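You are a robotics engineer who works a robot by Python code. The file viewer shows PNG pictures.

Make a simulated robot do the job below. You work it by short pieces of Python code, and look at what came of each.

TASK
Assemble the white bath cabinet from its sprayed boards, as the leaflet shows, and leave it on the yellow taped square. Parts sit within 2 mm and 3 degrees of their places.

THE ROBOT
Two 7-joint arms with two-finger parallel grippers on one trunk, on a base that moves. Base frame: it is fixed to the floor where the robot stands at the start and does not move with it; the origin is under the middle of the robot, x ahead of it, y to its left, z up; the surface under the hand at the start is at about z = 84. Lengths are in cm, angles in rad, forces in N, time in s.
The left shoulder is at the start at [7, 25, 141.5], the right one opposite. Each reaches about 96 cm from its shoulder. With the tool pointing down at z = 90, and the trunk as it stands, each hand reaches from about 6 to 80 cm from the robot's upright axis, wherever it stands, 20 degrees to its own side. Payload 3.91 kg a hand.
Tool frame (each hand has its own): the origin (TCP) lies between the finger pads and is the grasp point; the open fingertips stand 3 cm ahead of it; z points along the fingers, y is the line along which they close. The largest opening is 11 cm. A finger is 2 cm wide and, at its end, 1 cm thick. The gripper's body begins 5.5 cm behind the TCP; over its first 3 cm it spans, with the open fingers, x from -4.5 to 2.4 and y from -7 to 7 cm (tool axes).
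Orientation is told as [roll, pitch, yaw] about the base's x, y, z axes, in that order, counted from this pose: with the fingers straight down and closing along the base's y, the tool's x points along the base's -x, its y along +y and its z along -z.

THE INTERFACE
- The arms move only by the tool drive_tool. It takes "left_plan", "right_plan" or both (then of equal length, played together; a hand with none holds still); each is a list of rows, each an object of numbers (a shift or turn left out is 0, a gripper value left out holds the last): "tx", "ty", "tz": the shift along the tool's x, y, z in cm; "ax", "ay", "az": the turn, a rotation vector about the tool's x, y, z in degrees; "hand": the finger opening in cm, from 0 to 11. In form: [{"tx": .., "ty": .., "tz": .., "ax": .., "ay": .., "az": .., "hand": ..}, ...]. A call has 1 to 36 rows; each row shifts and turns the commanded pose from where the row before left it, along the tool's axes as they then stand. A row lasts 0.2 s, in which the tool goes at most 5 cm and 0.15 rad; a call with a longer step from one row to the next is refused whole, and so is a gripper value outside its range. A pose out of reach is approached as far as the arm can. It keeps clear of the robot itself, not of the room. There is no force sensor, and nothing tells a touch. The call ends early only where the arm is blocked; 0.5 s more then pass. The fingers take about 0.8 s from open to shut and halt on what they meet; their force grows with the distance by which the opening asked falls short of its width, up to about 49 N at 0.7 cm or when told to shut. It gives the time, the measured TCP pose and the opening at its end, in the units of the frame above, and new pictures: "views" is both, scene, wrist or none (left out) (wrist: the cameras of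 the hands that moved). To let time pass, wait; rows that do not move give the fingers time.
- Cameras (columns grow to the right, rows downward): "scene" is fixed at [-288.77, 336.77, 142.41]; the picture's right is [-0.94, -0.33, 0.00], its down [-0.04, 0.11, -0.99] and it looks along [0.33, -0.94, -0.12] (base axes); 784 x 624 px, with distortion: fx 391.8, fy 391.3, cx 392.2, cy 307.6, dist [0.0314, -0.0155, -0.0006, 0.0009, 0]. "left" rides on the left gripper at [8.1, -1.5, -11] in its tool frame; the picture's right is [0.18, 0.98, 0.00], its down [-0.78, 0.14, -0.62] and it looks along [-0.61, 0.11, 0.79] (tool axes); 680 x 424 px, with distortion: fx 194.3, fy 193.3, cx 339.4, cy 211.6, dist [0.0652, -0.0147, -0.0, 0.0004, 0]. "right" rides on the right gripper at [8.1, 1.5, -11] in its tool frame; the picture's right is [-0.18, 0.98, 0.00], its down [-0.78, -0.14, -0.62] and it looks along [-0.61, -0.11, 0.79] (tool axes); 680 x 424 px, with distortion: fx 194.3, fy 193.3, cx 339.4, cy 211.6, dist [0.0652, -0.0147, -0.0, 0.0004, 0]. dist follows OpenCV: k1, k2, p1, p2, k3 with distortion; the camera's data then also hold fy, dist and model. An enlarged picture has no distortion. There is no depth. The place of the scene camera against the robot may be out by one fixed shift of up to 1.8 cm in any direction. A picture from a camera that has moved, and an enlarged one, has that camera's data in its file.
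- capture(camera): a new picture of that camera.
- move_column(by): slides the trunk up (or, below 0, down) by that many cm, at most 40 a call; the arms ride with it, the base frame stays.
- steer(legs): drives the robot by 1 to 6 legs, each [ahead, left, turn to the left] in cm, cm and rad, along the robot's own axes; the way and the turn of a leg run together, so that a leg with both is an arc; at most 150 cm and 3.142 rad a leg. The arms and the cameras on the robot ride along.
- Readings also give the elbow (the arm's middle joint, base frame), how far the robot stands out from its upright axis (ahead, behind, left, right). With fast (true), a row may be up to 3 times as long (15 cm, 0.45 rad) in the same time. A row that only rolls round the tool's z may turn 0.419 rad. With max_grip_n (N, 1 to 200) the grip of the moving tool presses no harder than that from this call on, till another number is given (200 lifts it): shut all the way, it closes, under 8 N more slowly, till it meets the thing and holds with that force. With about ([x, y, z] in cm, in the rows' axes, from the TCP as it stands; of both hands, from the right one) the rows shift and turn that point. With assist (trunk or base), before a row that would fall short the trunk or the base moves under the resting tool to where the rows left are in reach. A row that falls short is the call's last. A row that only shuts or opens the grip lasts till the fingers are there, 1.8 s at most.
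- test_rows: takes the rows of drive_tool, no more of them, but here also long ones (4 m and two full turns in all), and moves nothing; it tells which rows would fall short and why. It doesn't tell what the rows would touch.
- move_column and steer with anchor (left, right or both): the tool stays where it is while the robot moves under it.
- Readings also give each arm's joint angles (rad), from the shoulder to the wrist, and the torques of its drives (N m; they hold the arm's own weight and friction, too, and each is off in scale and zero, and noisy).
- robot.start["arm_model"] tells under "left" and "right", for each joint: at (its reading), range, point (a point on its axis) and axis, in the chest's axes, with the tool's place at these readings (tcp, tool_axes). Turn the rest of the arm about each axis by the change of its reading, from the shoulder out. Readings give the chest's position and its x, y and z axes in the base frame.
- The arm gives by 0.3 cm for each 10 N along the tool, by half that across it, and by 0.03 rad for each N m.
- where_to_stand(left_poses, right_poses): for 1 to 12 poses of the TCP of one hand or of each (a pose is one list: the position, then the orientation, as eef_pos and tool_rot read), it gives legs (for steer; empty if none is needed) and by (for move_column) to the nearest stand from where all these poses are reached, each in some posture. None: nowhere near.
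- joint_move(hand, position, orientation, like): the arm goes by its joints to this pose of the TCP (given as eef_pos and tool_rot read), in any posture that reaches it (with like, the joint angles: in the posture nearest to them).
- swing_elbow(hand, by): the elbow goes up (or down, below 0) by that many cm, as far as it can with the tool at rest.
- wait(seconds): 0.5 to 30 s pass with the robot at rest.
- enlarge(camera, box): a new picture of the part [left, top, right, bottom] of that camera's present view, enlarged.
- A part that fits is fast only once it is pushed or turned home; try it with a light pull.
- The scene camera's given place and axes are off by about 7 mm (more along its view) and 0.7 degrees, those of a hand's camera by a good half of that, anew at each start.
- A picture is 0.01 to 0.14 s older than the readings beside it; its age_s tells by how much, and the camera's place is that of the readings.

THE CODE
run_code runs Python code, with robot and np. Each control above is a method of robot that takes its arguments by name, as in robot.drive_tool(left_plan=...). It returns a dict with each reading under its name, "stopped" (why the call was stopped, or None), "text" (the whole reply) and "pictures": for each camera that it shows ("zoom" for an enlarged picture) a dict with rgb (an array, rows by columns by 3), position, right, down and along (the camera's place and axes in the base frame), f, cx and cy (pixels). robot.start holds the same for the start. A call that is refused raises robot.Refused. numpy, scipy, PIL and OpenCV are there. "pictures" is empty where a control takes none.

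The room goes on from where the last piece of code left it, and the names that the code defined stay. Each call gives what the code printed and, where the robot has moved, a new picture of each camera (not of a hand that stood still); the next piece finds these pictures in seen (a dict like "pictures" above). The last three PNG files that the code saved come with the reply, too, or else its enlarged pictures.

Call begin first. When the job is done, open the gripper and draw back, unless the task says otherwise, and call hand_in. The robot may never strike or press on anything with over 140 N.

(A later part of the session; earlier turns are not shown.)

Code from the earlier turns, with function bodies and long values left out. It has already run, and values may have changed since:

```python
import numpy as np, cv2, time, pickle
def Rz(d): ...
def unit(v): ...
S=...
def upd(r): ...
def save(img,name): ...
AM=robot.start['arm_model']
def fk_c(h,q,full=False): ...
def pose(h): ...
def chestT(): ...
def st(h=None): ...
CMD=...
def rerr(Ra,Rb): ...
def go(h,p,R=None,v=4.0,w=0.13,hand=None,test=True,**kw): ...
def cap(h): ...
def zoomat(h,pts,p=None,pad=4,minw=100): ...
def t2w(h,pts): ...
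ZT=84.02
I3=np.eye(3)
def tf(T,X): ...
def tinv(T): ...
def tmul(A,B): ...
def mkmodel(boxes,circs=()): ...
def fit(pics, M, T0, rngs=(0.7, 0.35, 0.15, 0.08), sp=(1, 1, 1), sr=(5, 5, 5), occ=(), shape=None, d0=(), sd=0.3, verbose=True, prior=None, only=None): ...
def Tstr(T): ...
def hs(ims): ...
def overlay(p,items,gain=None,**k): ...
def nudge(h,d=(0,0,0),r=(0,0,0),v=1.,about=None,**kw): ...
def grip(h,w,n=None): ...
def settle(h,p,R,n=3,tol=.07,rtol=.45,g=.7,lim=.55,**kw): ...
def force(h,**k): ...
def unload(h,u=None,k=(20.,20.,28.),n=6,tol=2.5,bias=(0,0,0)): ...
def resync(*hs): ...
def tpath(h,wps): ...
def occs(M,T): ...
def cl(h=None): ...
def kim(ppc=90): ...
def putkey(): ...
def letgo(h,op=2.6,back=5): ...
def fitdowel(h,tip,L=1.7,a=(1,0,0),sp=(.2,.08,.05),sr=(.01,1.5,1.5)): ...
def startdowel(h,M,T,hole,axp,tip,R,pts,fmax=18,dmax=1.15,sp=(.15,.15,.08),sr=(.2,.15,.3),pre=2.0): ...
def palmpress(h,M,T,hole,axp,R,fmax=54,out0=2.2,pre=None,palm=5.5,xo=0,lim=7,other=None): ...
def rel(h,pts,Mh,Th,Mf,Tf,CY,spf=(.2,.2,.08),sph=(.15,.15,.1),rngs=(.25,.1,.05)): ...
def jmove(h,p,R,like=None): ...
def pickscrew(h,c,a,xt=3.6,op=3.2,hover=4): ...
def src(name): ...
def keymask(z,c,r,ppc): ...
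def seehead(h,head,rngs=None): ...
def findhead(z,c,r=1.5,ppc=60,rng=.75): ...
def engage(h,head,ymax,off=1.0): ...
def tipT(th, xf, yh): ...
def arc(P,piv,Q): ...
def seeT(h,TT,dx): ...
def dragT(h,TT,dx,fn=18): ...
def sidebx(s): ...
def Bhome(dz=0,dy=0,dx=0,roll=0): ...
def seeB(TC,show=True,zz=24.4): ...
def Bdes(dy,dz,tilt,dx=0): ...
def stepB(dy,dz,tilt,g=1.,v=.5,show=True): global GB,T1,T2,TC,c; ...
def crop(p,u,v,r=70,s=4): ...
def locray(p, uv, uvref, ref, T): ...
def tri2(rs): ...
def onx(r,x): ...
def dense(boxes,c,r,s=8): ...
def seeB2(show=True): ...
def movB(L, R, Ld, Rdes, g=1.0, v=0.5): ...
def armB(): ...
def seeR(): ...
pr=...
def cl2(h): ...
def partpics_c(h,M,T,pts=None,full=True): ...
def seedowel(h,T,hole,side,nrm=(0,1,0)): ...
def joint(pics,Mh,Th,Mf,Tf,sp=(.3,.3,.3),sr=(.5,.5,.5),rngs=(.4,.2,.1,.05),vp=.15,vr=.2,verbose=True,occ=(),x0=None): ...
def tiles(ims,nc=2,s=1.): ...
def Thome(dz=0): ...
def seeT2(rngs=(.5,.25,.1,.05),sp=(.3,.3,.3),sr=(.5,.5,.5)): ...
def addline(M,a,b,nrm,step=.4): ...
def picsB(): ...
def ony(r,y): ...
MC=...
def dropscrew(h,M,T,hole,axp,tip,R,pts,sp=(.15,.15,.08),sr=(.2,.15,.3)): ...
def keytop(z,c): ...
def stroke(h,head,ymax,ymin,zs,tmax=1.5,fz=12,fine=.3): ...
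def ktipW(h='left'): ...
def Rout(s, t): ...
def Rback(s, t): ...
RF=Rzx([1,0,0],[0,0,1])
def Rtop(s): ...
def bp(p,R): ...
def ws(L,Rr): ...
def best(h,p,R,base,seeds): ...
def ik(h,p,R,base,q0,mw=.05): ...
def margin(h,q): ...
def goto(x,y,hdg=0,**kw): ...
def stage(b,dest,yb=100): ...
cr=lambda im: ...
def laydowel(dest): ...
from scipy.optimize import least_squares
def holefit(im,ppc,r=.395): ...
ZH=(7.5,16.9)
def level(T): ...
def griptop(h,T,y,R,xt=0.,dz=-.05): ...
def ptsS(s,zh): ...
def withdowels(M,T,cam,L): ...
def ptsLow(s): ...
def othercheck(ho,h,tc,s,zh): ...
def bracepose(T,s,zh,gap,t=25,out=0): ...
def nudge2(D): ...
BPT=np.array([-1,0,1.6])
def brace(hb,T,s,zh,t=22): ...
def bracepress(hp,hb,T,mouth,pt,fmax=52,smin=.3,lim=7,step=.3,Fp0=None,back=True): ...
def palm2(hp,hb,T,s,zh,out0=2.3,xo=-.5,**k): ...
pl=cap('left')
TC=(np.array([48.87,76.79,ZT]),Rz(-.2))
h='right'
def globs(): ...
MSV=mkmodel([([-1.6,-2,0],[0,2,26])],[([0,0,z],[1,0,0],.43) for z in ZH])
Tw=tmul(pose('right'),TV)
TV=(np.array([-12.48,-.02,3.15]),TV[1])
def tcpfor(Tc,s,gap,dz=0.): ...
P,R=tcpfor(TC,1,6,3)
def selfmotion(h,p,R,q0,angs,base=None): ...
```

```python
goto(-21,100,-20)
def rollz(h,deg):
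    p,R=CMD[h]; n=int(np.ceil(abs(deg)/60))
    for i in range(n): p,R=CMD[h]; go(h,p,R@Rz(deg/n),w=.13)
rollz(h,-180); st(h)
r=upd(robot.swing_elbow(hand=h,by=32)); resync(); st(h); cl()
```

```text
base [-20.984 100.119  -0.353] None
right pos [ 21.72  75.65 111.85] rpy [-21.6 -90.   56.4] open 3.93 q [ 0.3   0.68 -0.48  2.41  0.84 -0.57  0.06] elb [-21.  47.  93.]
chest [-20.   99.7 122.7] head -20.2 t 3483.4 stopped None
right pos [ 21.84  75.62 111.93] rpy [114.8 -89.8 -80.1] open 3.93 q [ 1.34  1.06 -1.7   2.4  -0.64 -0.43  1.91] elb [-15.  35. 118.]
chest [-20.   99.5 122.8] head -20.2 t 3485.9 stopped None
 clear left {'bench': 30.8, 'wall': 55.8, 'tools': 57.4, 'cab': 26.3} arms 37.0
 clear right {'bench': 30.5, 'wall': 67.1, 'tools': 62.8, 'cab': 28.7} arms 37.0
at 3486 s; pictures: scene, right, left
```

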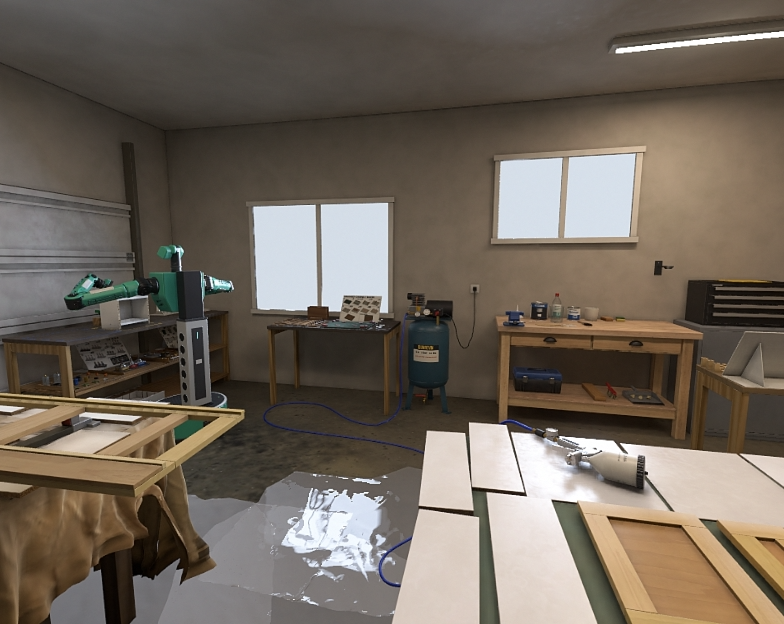

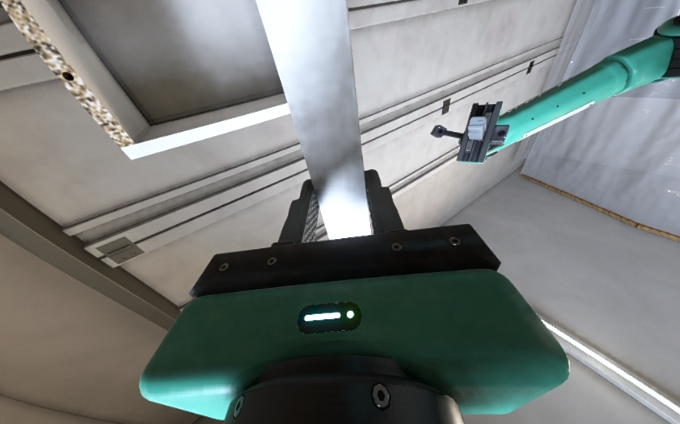

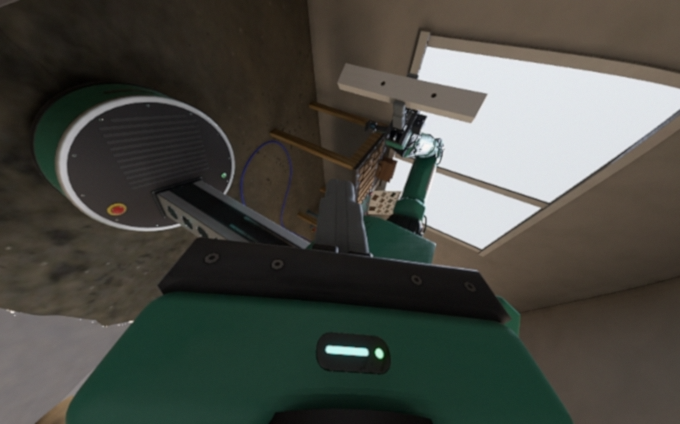

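```python
rollz(h,-180); st(h)
go(h,np.array([26,86,106.]),RF); st(h); cl(h)
goto(-9,101,-20); cl(); st(h)
P,R=tcpfor(TC,1,6,3)
go(h,P,R); cl(h); st(h)
go('left',np.array([44,108,106.]),Rout(1,20)); go('left',tf(TC,[-4,27,13.5]),Rout(1,8)); cl(); st('left')
pr=cap('right'); pl=cap('left')
Tw=tmul(pose('right'),TV)
save(hs([overlay(pr,[(MC,TC),(MSV,Tw)]),overlay(pl,[(MC,TC),(MSV,Tw)])]),'a.png')
```

```text
right pos [ 21.64  75.66 111.86] rpy [ -26.8   89.9 -171.7] open 3.93 q [ 1.75  0.98 -2.17  2.4  -0.89 -0.6  -0.86] elb [-12.  35. 126.]
chest [-20.   99.5 123. ] head -20.2 t 3492.9 stopped None
right pos [ 25.83  86.13 105.91] rpy [105.5  89.7 -74.4] open 3.93 q [ 1.45  0.31 -2.03  2.29 -0.39 -1.71 -1.29] elb [ 10.  51. 117.]
chest [-20.1  99.8 122.6] head -20.2 t 3494.4 stopped None
 clear right {'bench': 25.4, 'wall': 79.2, 'tools': 61.1, 'cab': 29.1} arms 28.0
base [ -8.739 100.915  -0.352] None
 clear left {'bench': 25.6, 'wall': 43.6, 'tools': 50.8, 'cab': 25.3} arms 28.1
 clear right {'bench': 18.5, 'wall': 66.9, 'tools': 48.9, 'cab': 16.9} arms 28.1
right pos [ 38.09  87.03 105.85] rpy [ 90.4  89.8 -89.3] open 3.93 q [ 1.45  0.31 -2.03  2.29 -0.39 -1.71 -1.29] elb [ 22.  52. 117.]
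chest [ -7.8 100.6 122.5] head -20.2 t 3496.0 stopped None
 clear right {'bench': 12.1, 'wall': 65.3, 'tools': 47.5, 'cab': 15.3} arms 26.6
right pos [39.52 92.14 99.48] rpy [127.2  89.9 -53.1] open 3.93 q [ 1.33  0.15 -2.07  2.09 -0.45 -1.73 -1.25] elb [ 24.  57. 112.]
chest [ -7.9 100.6 122.6] head -20.2 t 3497.1 stopped None
 clear left {'bench': 7.7, 'wall': 43.8, 'tools': 41.2, 'cab': 15.9} arms 12.7
 clear right {'bench': 11.9, 'wall': 65.4, 'tools': 47.5, 'cab': 15.3} arms 12.7
left pos [ 44.89 103.61  97.61] rpy [  82.1    0.2 -179.8] open 0.0 q [ 0.04  0.93 -0.3   2.04  2.14 -0.7  -2.84] elb [ 20. 151.  98.]
chest [ -8.  100.6 122.5] head -20.2 t 3500.0 stopped None
at 3500 s; pictures: scene, right, left, a.png
```

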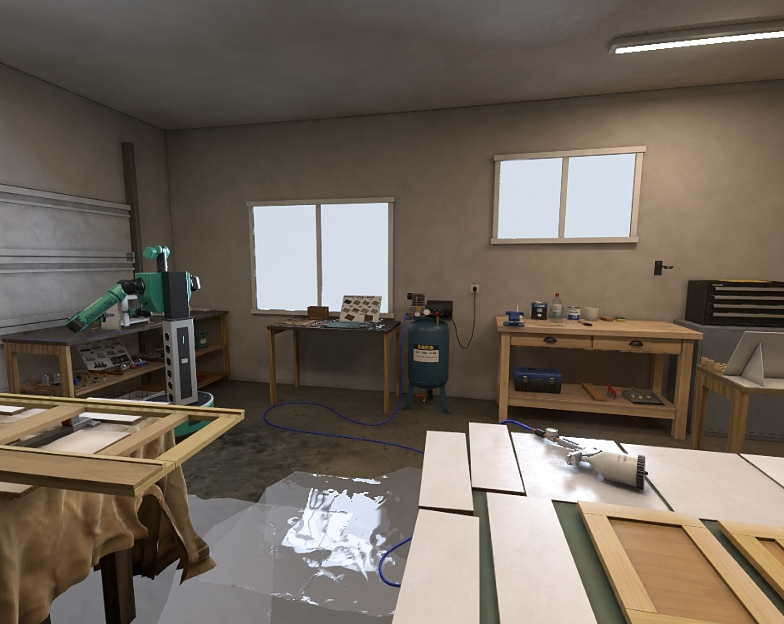

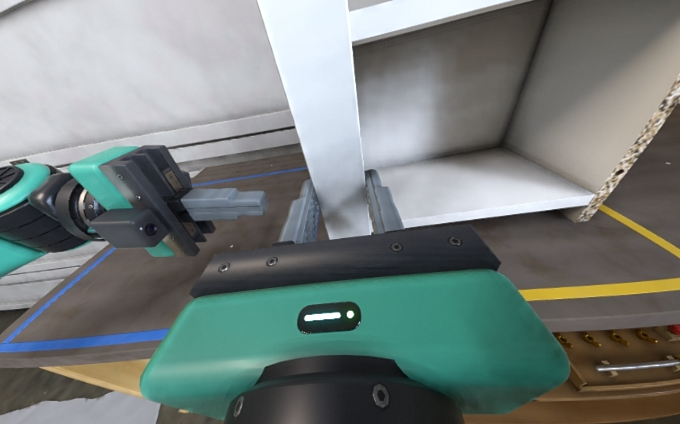

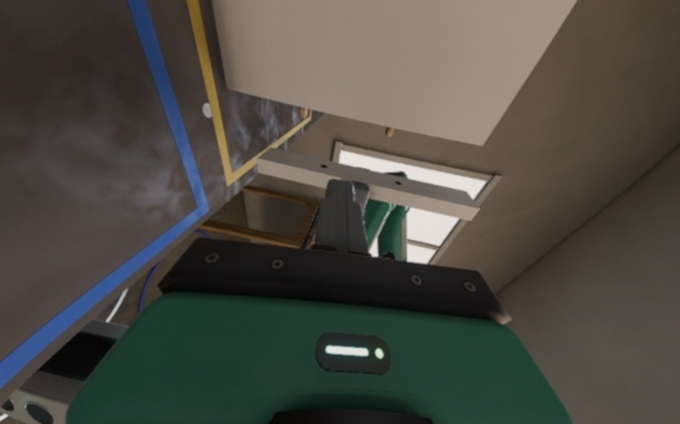

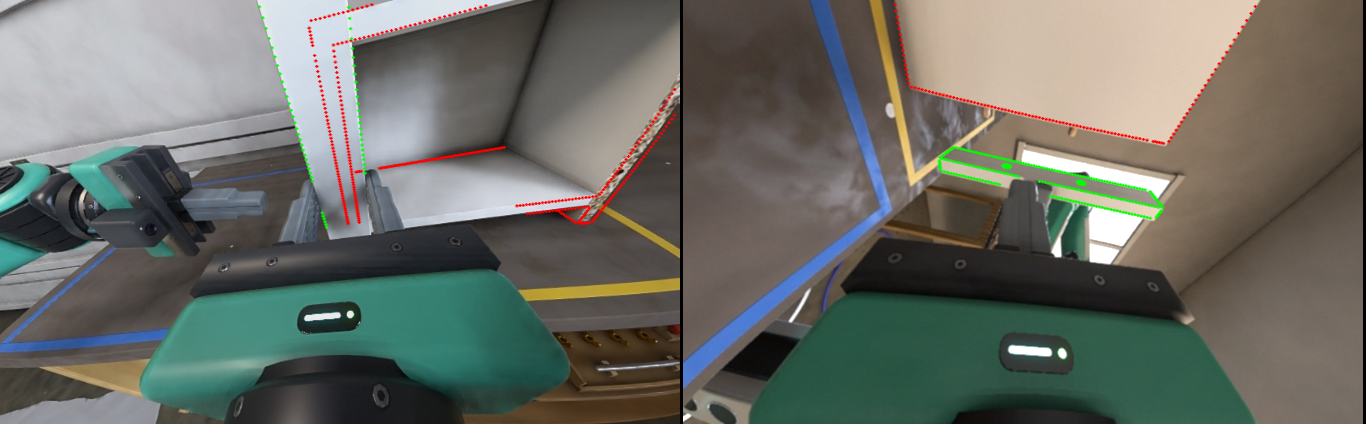

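```python
code='''
def sideviews(hv,s,T,views=((-6,27,13.5,8),(6,22,13.5,8))):
    pics=[]; ho='left' if hv=='right' else 'right'
    for x,y,z,t in views:
        go(hv,tf(T,[x,s*y,z]),T[1]@Rout(s,t),v=3)
        pp=[cap(hv)]+[zoomat(hv,tf(T,[[-3.5,s*16.5,zc-2.8],[1.5,s*16,zc+2.8]])) for zc in(2,7.5,16.9,24)]
        for q in pp: q['other']=(pose(ho),S[ho+'_opening'])
        pics+=pp
    return pics
def stilerel(Ts,T,s):
    D=tmul(tinv(T),Ts); e=np.array([tf(D,[0,0,z])-[0,s*15.2,z] for z in(0,7.5,16.9,26)]); print('stile vs place (z=0,7.5,16.9,26)',e.round(2).tolist(),'rot',np.degrees(rerr(D[1],I3)).round(2)); return D,e
'''
open('lib50.py','w').write(code); exec(code)
P,R=tcpfor(TC,1,1.8,1.0); go(h,P,R,v=1.5); P,R=tcpfor(TC,1,1.8,.3); settle(h,P,R,n=2,v=.6); F0s=force(h); print(F0s)
pics=sideviews('left',1,TC); cl()
Tf=fit(pics,MC,TC,rngs=(.5,.25,.1,.06),sp=(.2,.2,.1),sr=(.2,.2,.4),occ=occs(MSV,tmul(pose(h),TV))); print(Tstr(Tf))
Ts=joint(pics,MSV,tmul(pose(h),TV),MC,Tf,sp=(.3,.3,.3),sr=(.5,.5,.4),rngs=(.4,.2,.1,.05)); D,e=stilerel(Ts,Tf,1)
save(tiles([joint.pic(j) for j in(1,4,6,9)],2),'a.png'); save(tiles([joint.pic(j) for j in(2,3,7,8)],2),'b.png')
```

```text
[-0.5 -0.   1.6]
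 clear left {'bench': 5.1, 'wall': 33.5, 'tools': 31.2, 'cab': 10.7} arms 14.4
 clear right {'bench': 8.3, 'wall': 61.0, 'tools': 43.1, 'cab': 11.0} arms 14.4
fit shift [0.06 0.07 0.01] rot [-0.13  0.03  0.72] sd [0.04  0.034 0.034] [0.07 0.04 0.1 ] n 481 med 0.004 inl 0.99 
[48.92 76.72 84.04] [-0.13  0.03  0.52]
joint shift [-0.02 -0.07 -0.02] rot [-0.47 -0.09  0.26] sd [0.   0.01 0.01] [0.09 0.03 0.14] inl [(0.95, 482), (0.91, 605)]
stile vs place (z=0,7.5,16.9,26) [[-1.73, -0.17, 0.2], [-1.75, -0.11, 0.2], [-1.77, -0.04, 0.2], [-1.8, 0.03, 0.2]] rot [-0.43 -0.17 -0.51]
at 3505 s; pictures: scene, right, left, a.png, b.png
```

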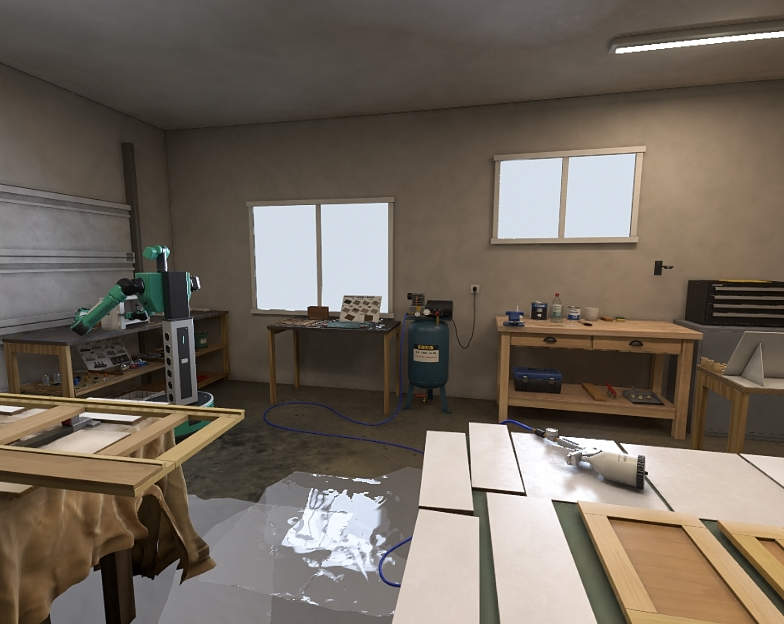

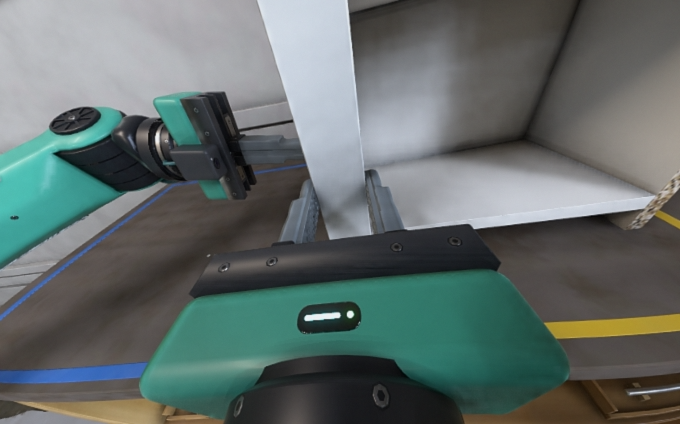

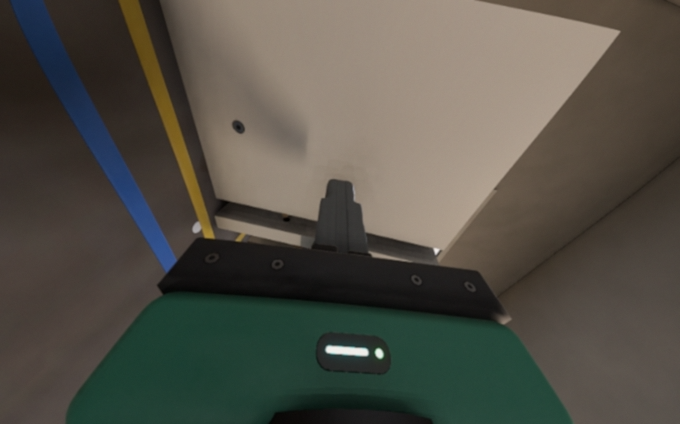

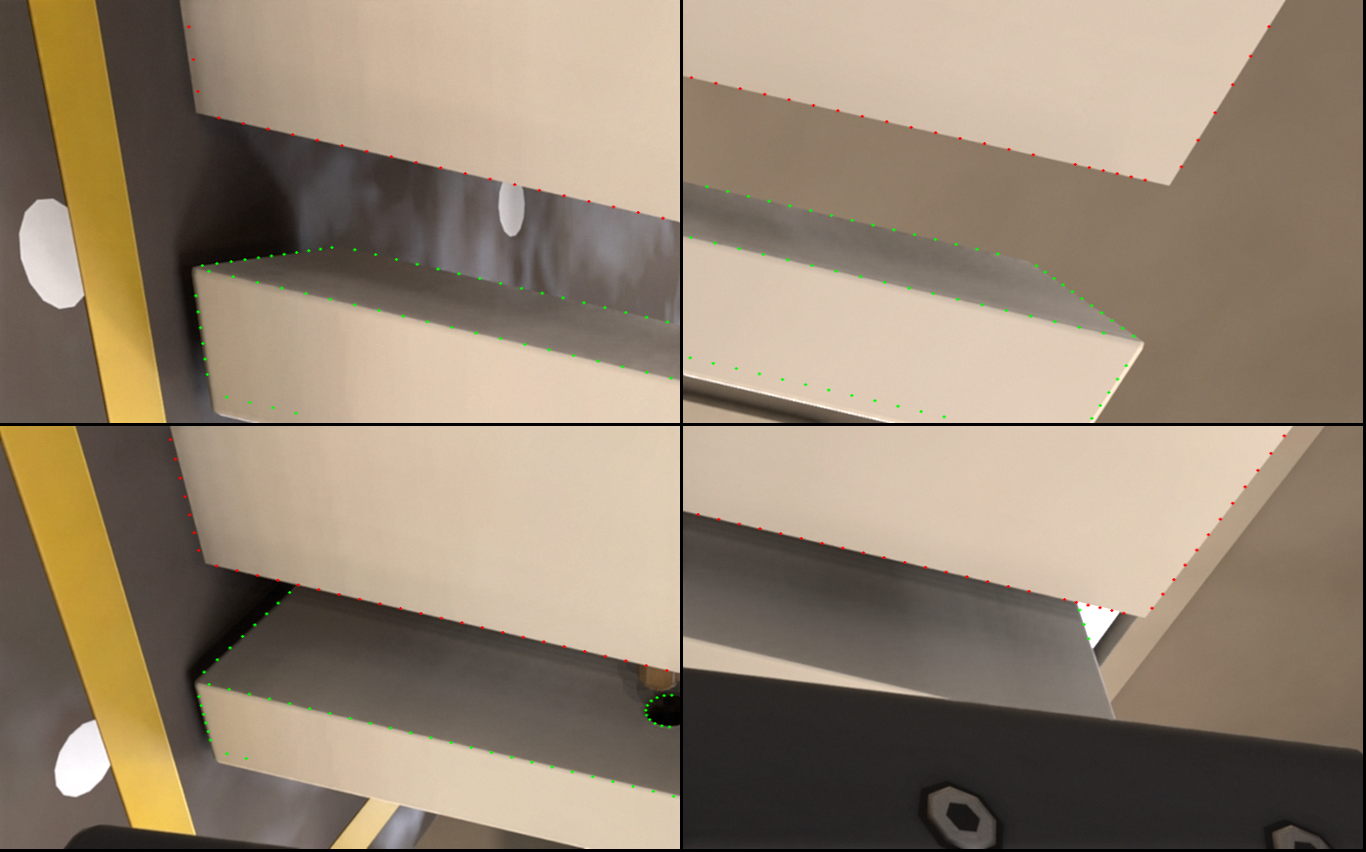

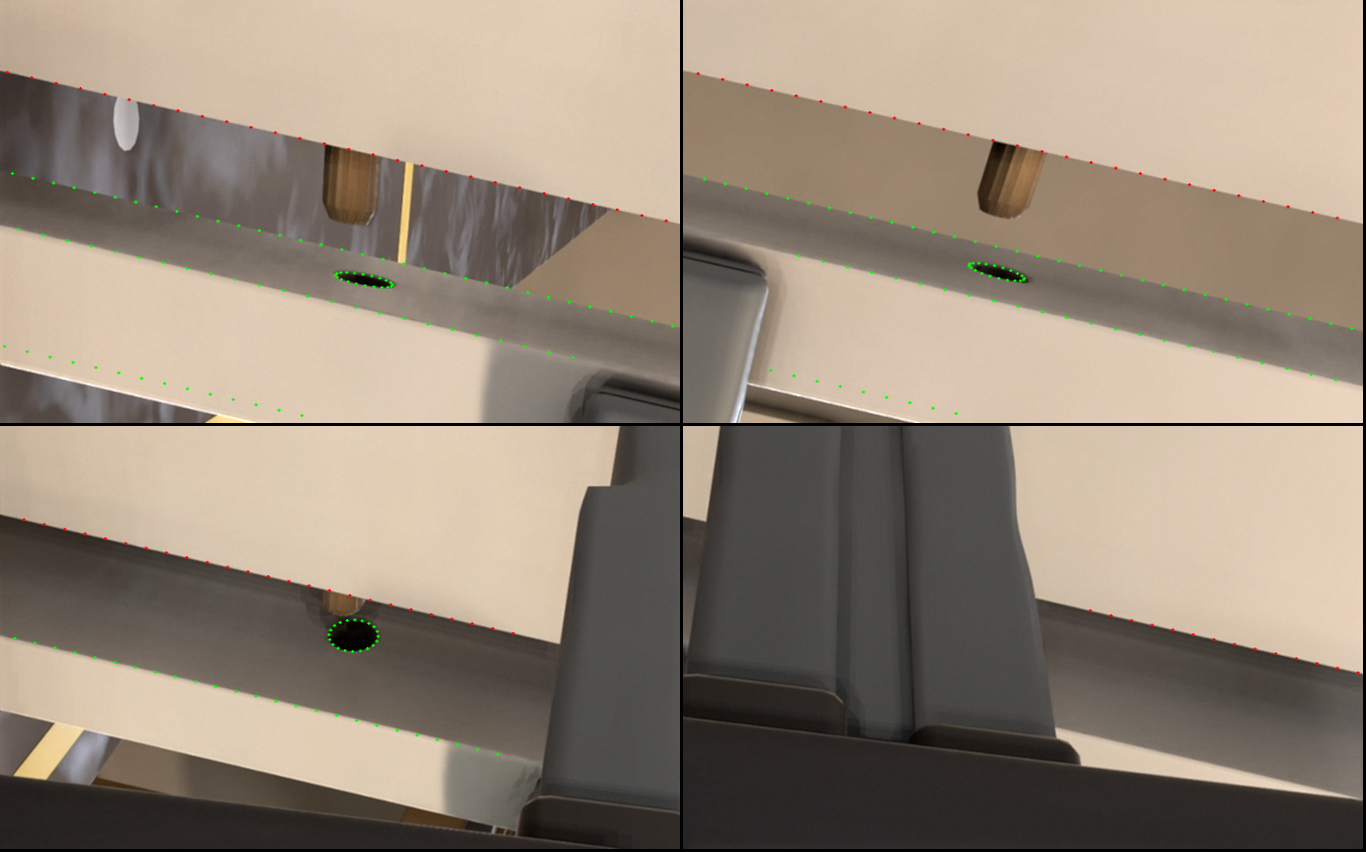

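```python
MSV=mkmodel([([-1.8,-2,0],[0,2,26])],[([0,0,z],[1,0,0],.43) for z in ZH])
MST=mkmodel([([-2,-13,0],[2,13,1.8])])
Ts=joint(pics,MSV,Ts,MC,Tf,sp=(.3,.3,.3),sr=(.5,.5,.4),rngs=(.2,.1,.05)); D,e=stilerel(Ts,Tf,1)
def stilemove(h,Ts,Tf,s,gap,dz,yaw=False,g=1.):
    D=tmul(tinv(Tf),Ts); r=-np.degrees(rerr(D[1],I3))*[1,1,.5 if yaw else 0]; c=tf(Ts,[0,0,12.2]); d=tf(Tf,[-gap,s*15.2,12.2+dz])-c
    nudge(h,d*g,r*g,v=.5,about=c); return d,r
print(stilemove(h,Ts,Tf,1,1.25,.08))
VW=((3.5,22,12.6,3),(-6,27,13.5,8))
pics=sideviews('left',1,TC,VW); print(force(h))
Tf=fit(pics,MC,Tf,rngs=(.3,.1,.06),sp=(.2,.2,.1),sr=(.2,.2,.4),occ=occs(MSV,tmul(pose(h),TV)))
Ts=joint(pics,MSV,tmul(pose(h),TV),MC,Tf,sp=(.3,.3,.3),sr=(.5,.5,.4),rngs=(.4,.2,.1,.05)); D,e=stilerel(Ts,Tf,1)
save(tiles([joint.pic(j) for j in(1,4,6,9)],2),'a.png'); save(tiles([joint.pic(j) for j in(2,3,7,8)],2),'b.png')
```

```text
joint shift [ 0.  0. -0.] rot [-0.04  0.01  0.05] sd [0.   0.01 0.01] [0.09 0.03 0.14] inl [(0.96, 477), (0.83, 684)]
stile vs place (z=0,7.5,16.9,26) [[-1.73, -0.17, 0.2], [-1.75, -0.11, 0.2], [-1.77, -0.03, 0.2], [-1.8, 0.04, 0.2]] rot [-0.47 -0.16 -0.46]
(array([ 0.51 ,  0.077, -0.119]), array([0.472, 0.158, 0.   ]))
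[-2.3 -1.5  2.3]
fit shift [-0.04 -0.03  0.04] rot [-0.09  0.04  0.01] sd [0.041 0.034 0.035] [0.09 0.05 0.1 ] n 451 med 0.004 inl 1.00 
joint shift [0.05 0.1  0.04] rot [-0.15 -0.07 -0.33] sd [0.   0.01 0.01] [0.05 0.02 0.13] inl [(1.0, 450), (0.85, 886)]
stile vs place (z=0,7.5,16.9,26) [[-1.1, 0.2, 0.06], [-1.09, 0.14, 0.06], [-1.08, 0.08, 0.06], [-1.07, 0.01, 0.06]] rot [ 0.4   0.06 -1.01]
at 3509 s; pictures: scene, right, left, a.png, b.png
```

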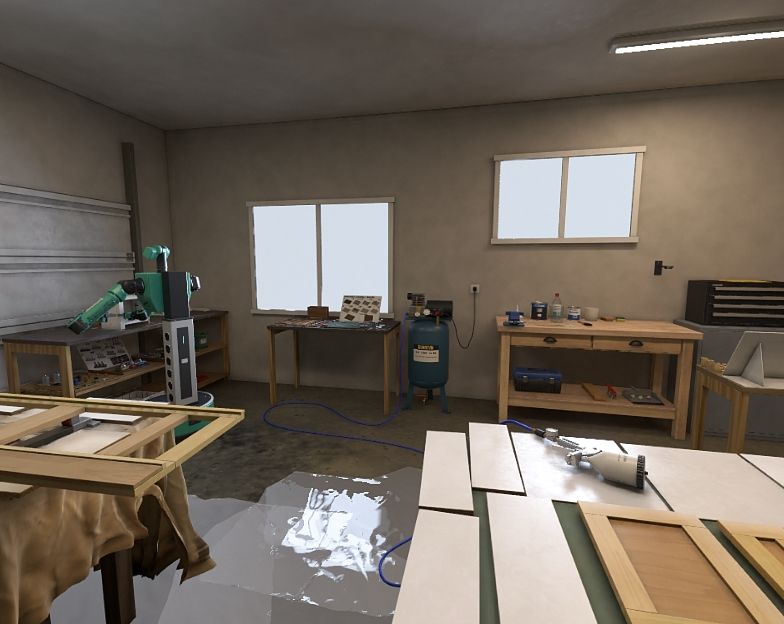

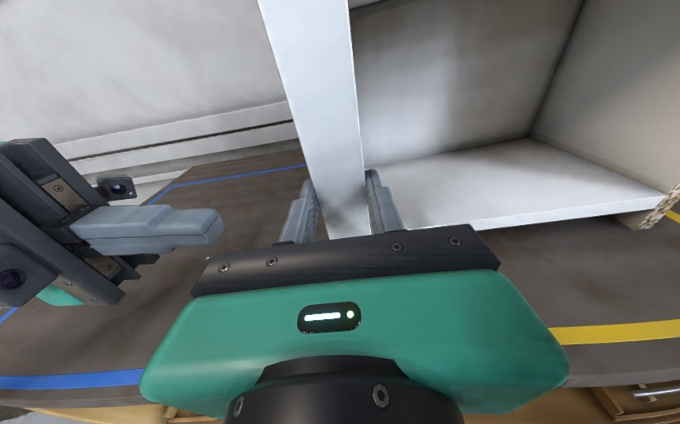

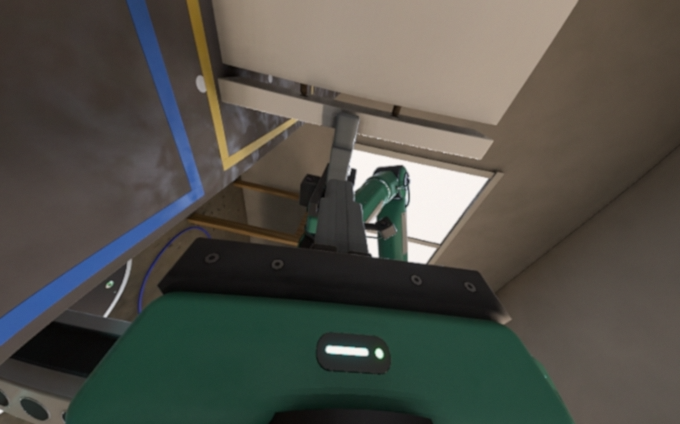

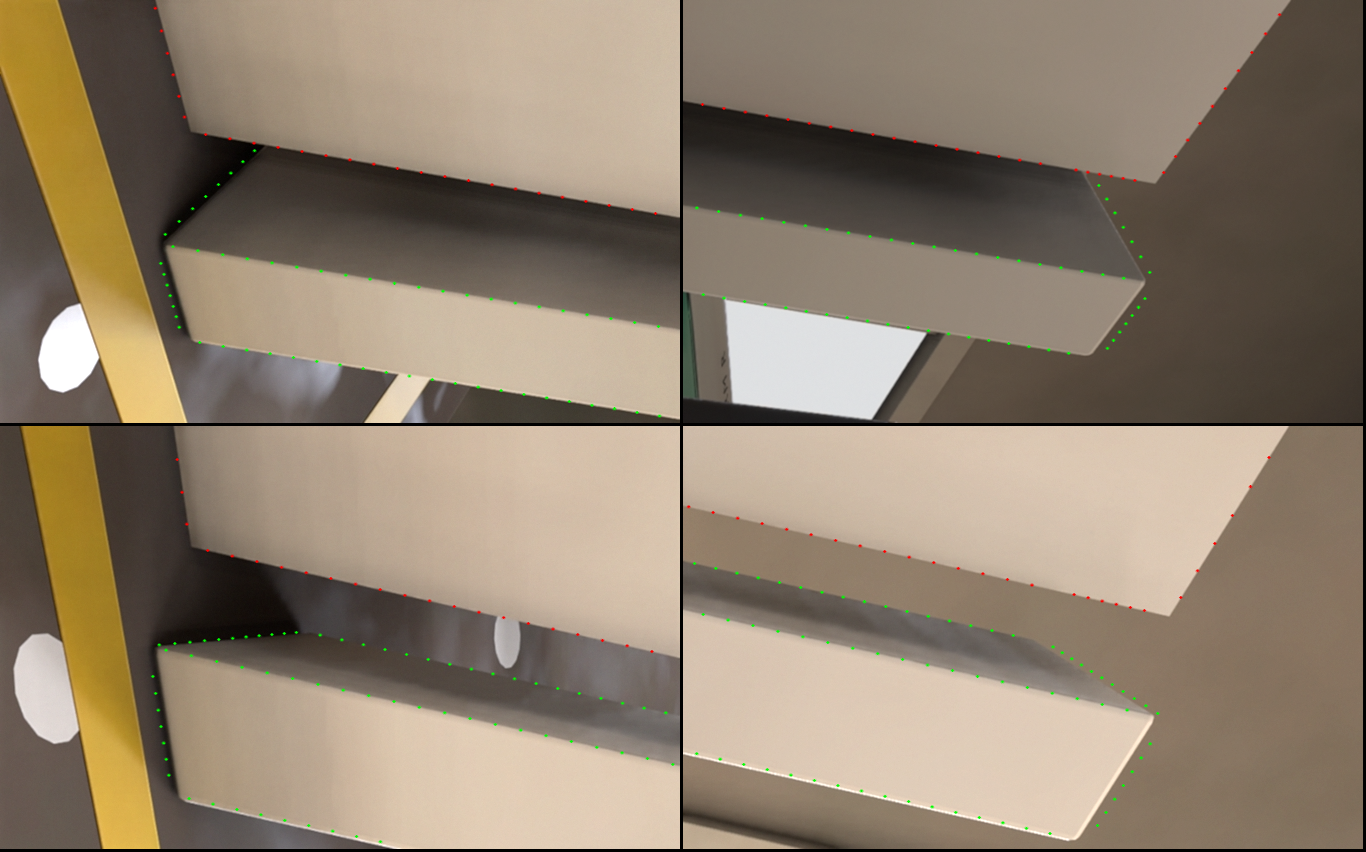

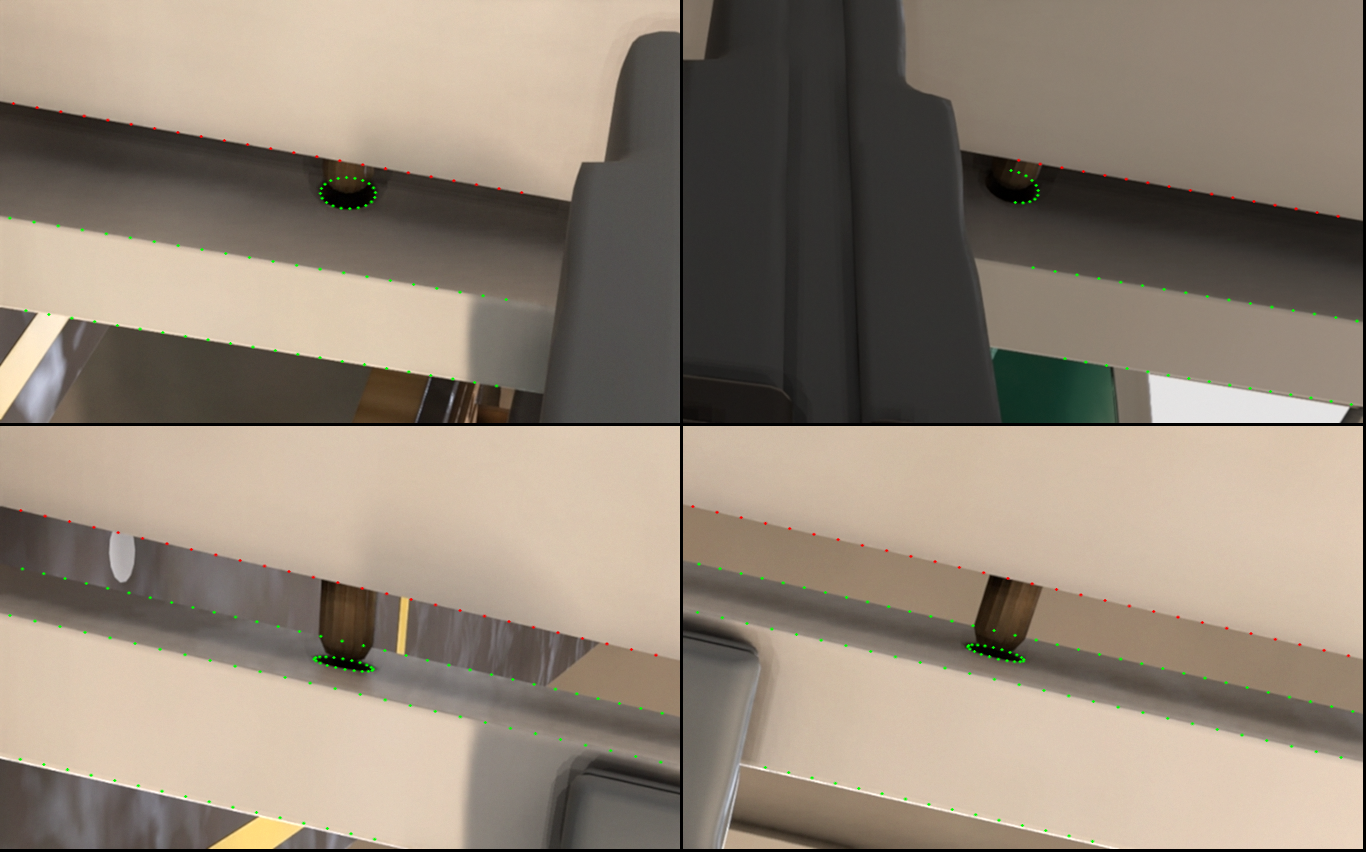

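```python
nudge(h,(0,-.08,0),(-.2,0,.3),v=.5,about=tf(Ts,[0,0,12.2])); F0s=force(h); print(F0s); p0=pose(h)[0]
for i in range(4):
    nudge(h,(.13,0,0),v=.5); F=force(h)-F0s; print((pose(h)[0]-p0).round(2),F.round(1))
    if F[0]>3.5: break
pics=sideviews('left',1,TC,VW[::-1])
Tf=fit(pics,MC,Tf,rngs=(.3,.1,.06),sp=(.2,.2,.1),sr=(.2,.2,.4),occ=occs(MSV,tmul(pose(h),TV)))
Ts=joint(pics,MSV,tmul(pose(h),TV),MC,Tf,sp=(.3,.3,.3),sr=(.5,.5,.4),rngs=(.4,.2,.1,.05)); D,e=stilerel(Ts,Tf,1)
save(tiles([joint.pic(j) for j in(2,3,7,8)],2),'b.png')
```

```text
[-0.8 -0.8  2. ]
[ 0.31 -0.01  0.03] [ 1.7  1.3 -1.3]
[0.36 0.04 0.12] [ 0.7  1.3 -0.3]
[ 0.49  0.11 -0.09] [ 0.6 -1.4  2.4]
[ 0.54  0.11 -0.09] [ 3.6 -1.4  2.2]
fit shift [ 0.1   0.04 -0.03] rot [-0.04 -0.02 -0.09] sd [0.041 0.035 0.035] [0.09 0.05 0.09] n 450 med 0.004 inl 0.99 
joint shift [-0.02  0.08  0.09] rot [-0.28  0.06 -0.29] sd [0.   0.01 0.01] [0.05 0.02 0.13] inl [(0.99, 449), (0.86, 934)]
stile vs place (z=0,7.5,16.9,26) [[-0.82, -0.05, -0.0], [-0.8, -0.04, -0.0], [-0.77, -0.03, -0.0], [-0.75, -0.02, -0.0]] rot [-0.07  0.17 -0.7 ]
at 3513 s; pictures: scene, right, left, b.png
```

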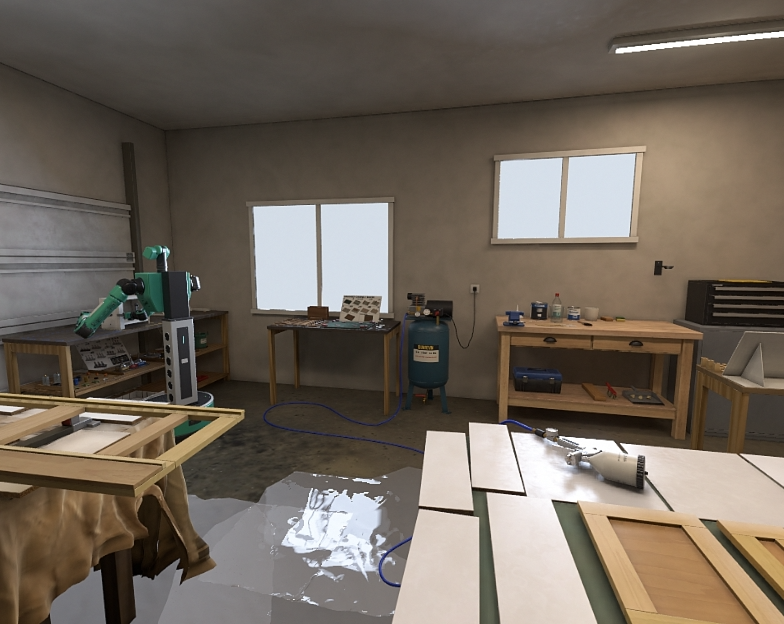

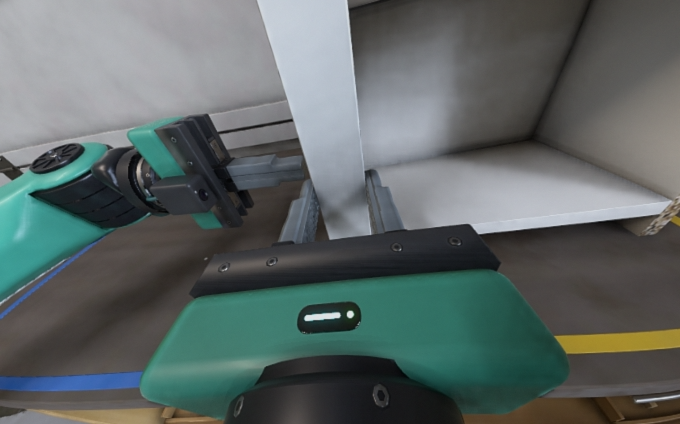

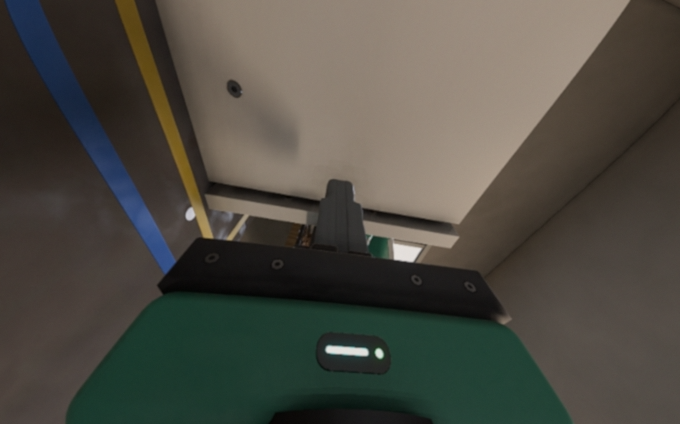

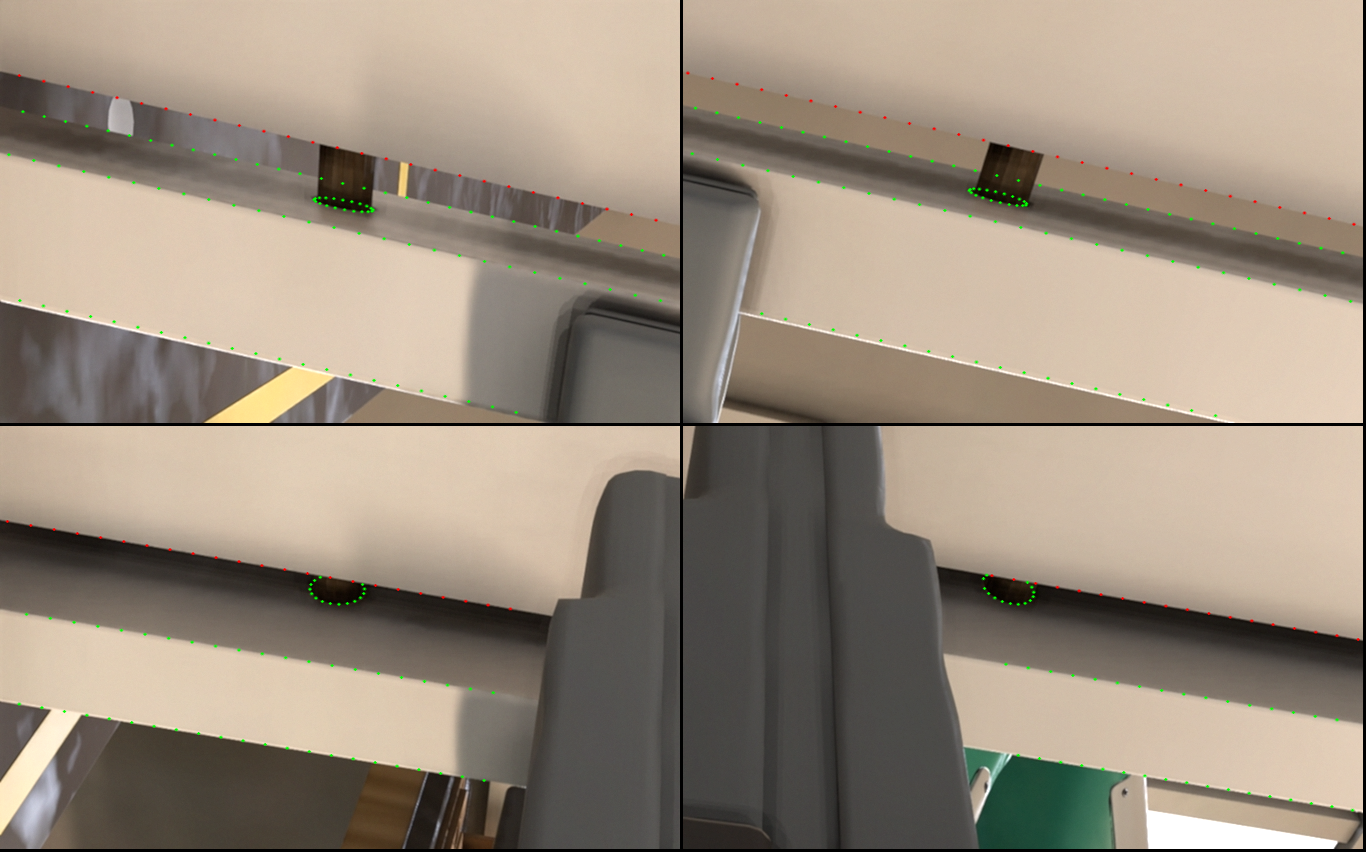

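```python
TC=(np.array([48.92,76.78,ZT]),Rz(-.1))
P0,Rb=bracepose(TC,1,12.3,1.3,t=20,out=7); go('left',P0,Rb); cl('left')
p=cap('left'); T=fit([p],MC,TC,rngs=(.6,.3,.12,.06),sp=(.3,.3,.2),sr=(.3,.3,.5)); print(Tstr(T))
P1,Rb=bracepose(TC,1,12.3,1.1,t=20); go('left',P1,Rb,v=1.5); st('left')
brace('left',TC,1,12.3,t=20)
pt=np.array([-.3,0,3.15]); mouth=t2w(h,pt)+np.array([.78,0,0])
r=bracepress(h,'left',TC,mouth,pt,fmax=26,smin=-.4,step=.25,Fp0=F0s); print(r,force(h),force('left',at=BPT),S['right_opening'])
```

```text
clear left {'bench': 10.0, 'wall': 19.6, 'tools': 26.9, 'cab': 10.4} arms 26.9
fit shift [ 0.03 -0.    0.02] rot [-0.09 -0.03  0.37] sd [0.012 0.02  0.013] [0.07 0.07 0.04] n 576 med 0.025 inl 0.83 
[48.95 76.69 84.03] [-0.09 -0.03  0.27]
left pos [68.98 93.35 97.04] rpy [ 69.9   0.1 179.9] open 0.0 q [ 0.8   0.56 -0.6   1.22  1.86 -1.06 -2.74] elb [ 38. 132. 100.]
chest [ -7.9 100.5 122.5] head -20.2 t 3515.6 stopped None
brace 0.38:1 0.24:0 0.15:3
0.79:7/3 0.63:9/7 0.55:13/9 0.46:15/9 0.48:20/12 0.27:23/21 0.17:27/20 [27.3  0.8 -0.9] [-20.4   2.5   2.3] db 0.10
(np.float64(0.17401027440246628), np.float64(27.298562157040035)) [-4.3  0.5  5.3] [-1.3  0.4  0.9] 3.93
at 3525 s; pictures: scene, right, left
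```

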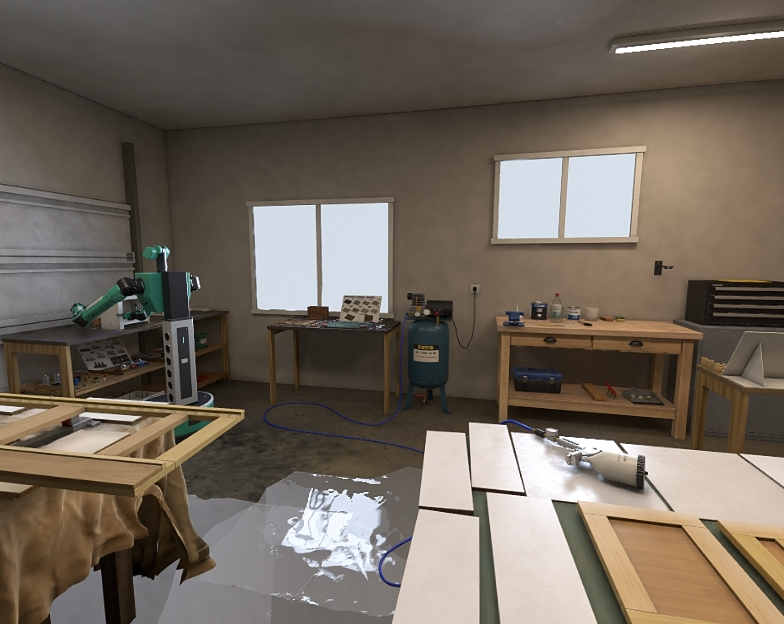

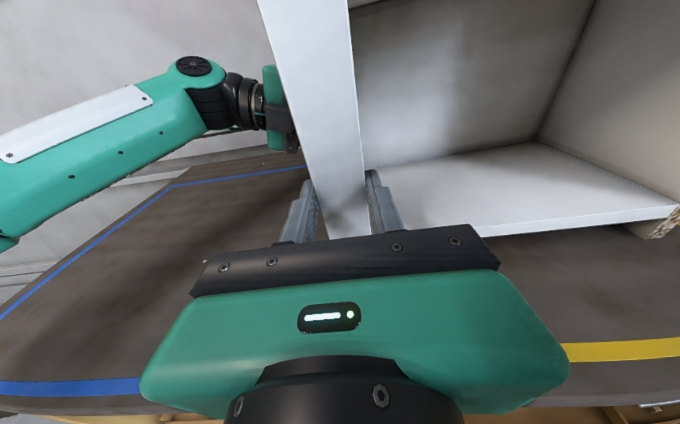

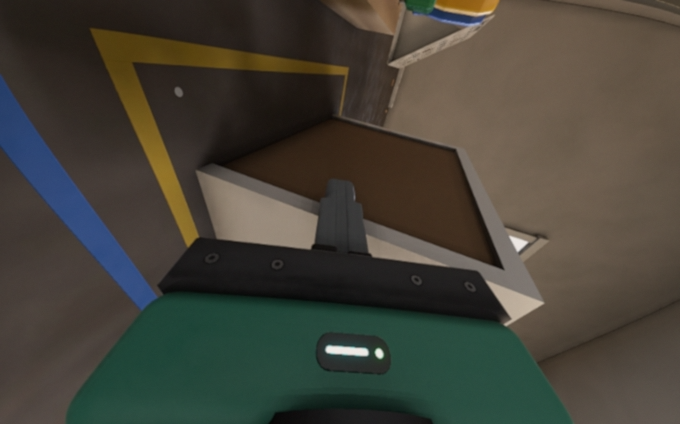

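```python
unload(h,None,bias=F0s); grip(h,6.2)
u=TC[1][:,0]; R=TC[1]@RF; pt=np.array([-.5,0,-5.5]); mouth=tf(TC,[0,15.2,12.2])
nudge('left',u*.4); brace('left',TC,1,12.3,t=20)
settle(h,mouth-u*3.0-R@pt,R,v=2,n=2,tol=.12); cl()
r=bracepress(h,'left',TC,mouth,pt,fmax=56,smin=1.0); print(r)
nudge(h,-u*1.5,v=.6); go(h,mouth-u*15-R@pt,R,v=2.5)
nudge('left',u*1.0); nudge('left',-CMD['left'][1][:,2]*7,v=2)
pics=sideviews('left',1,TC,((-7.5,27,13.5,8),))
Ts0=(tf(TC,[0,15.2,0]),TC[1])
Tf=fit(pics,MC,TC,rngs=(.4,.2,.1,.06),sp=(.2,.2,.1),sr=(.2,.2,.4),occ=occs(MSV,Ts0))
save(tiles([p['rgb'] for p in pics[1:]],2),'a.png')
```

```text
brace 0.33:0 0.15:0 0.12:0 -0.02:1 -0.03:4
 clear left {'bench': 8.8, 'wall': 20.9, 'tools': 21.5, 'cab': 4.0} arms 17.7
 clear right {'bench': 8.3, 'wall': 53.6, 'tools': 35.7, 'cab': 3.6} arms 17.7
2.71:-2/4 2.47:0/3 2.24:-2/3 2.22:9/5 2.11:14/8 2.29:17/12 2.28:27/21 2.02:31/26 2.13:36/31 1.93:42/40 1.91:50/43 1.80:57/49 [ 56.7   4.6 -11.3] [-49.4   2.    7.5] db 0.29
(np.float64(1.7951570740440943), np.float64(56.69188513050029))
fit shift [0.   0.04 0.04] rot [ 0.03 -0.02  0.12] sd [0.2   0.053 0.038] [0.19 0.18 0.34] n 32 med 0.013 inl 1.00
at 3549 s; pictures: scene, right, left, a.png
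```

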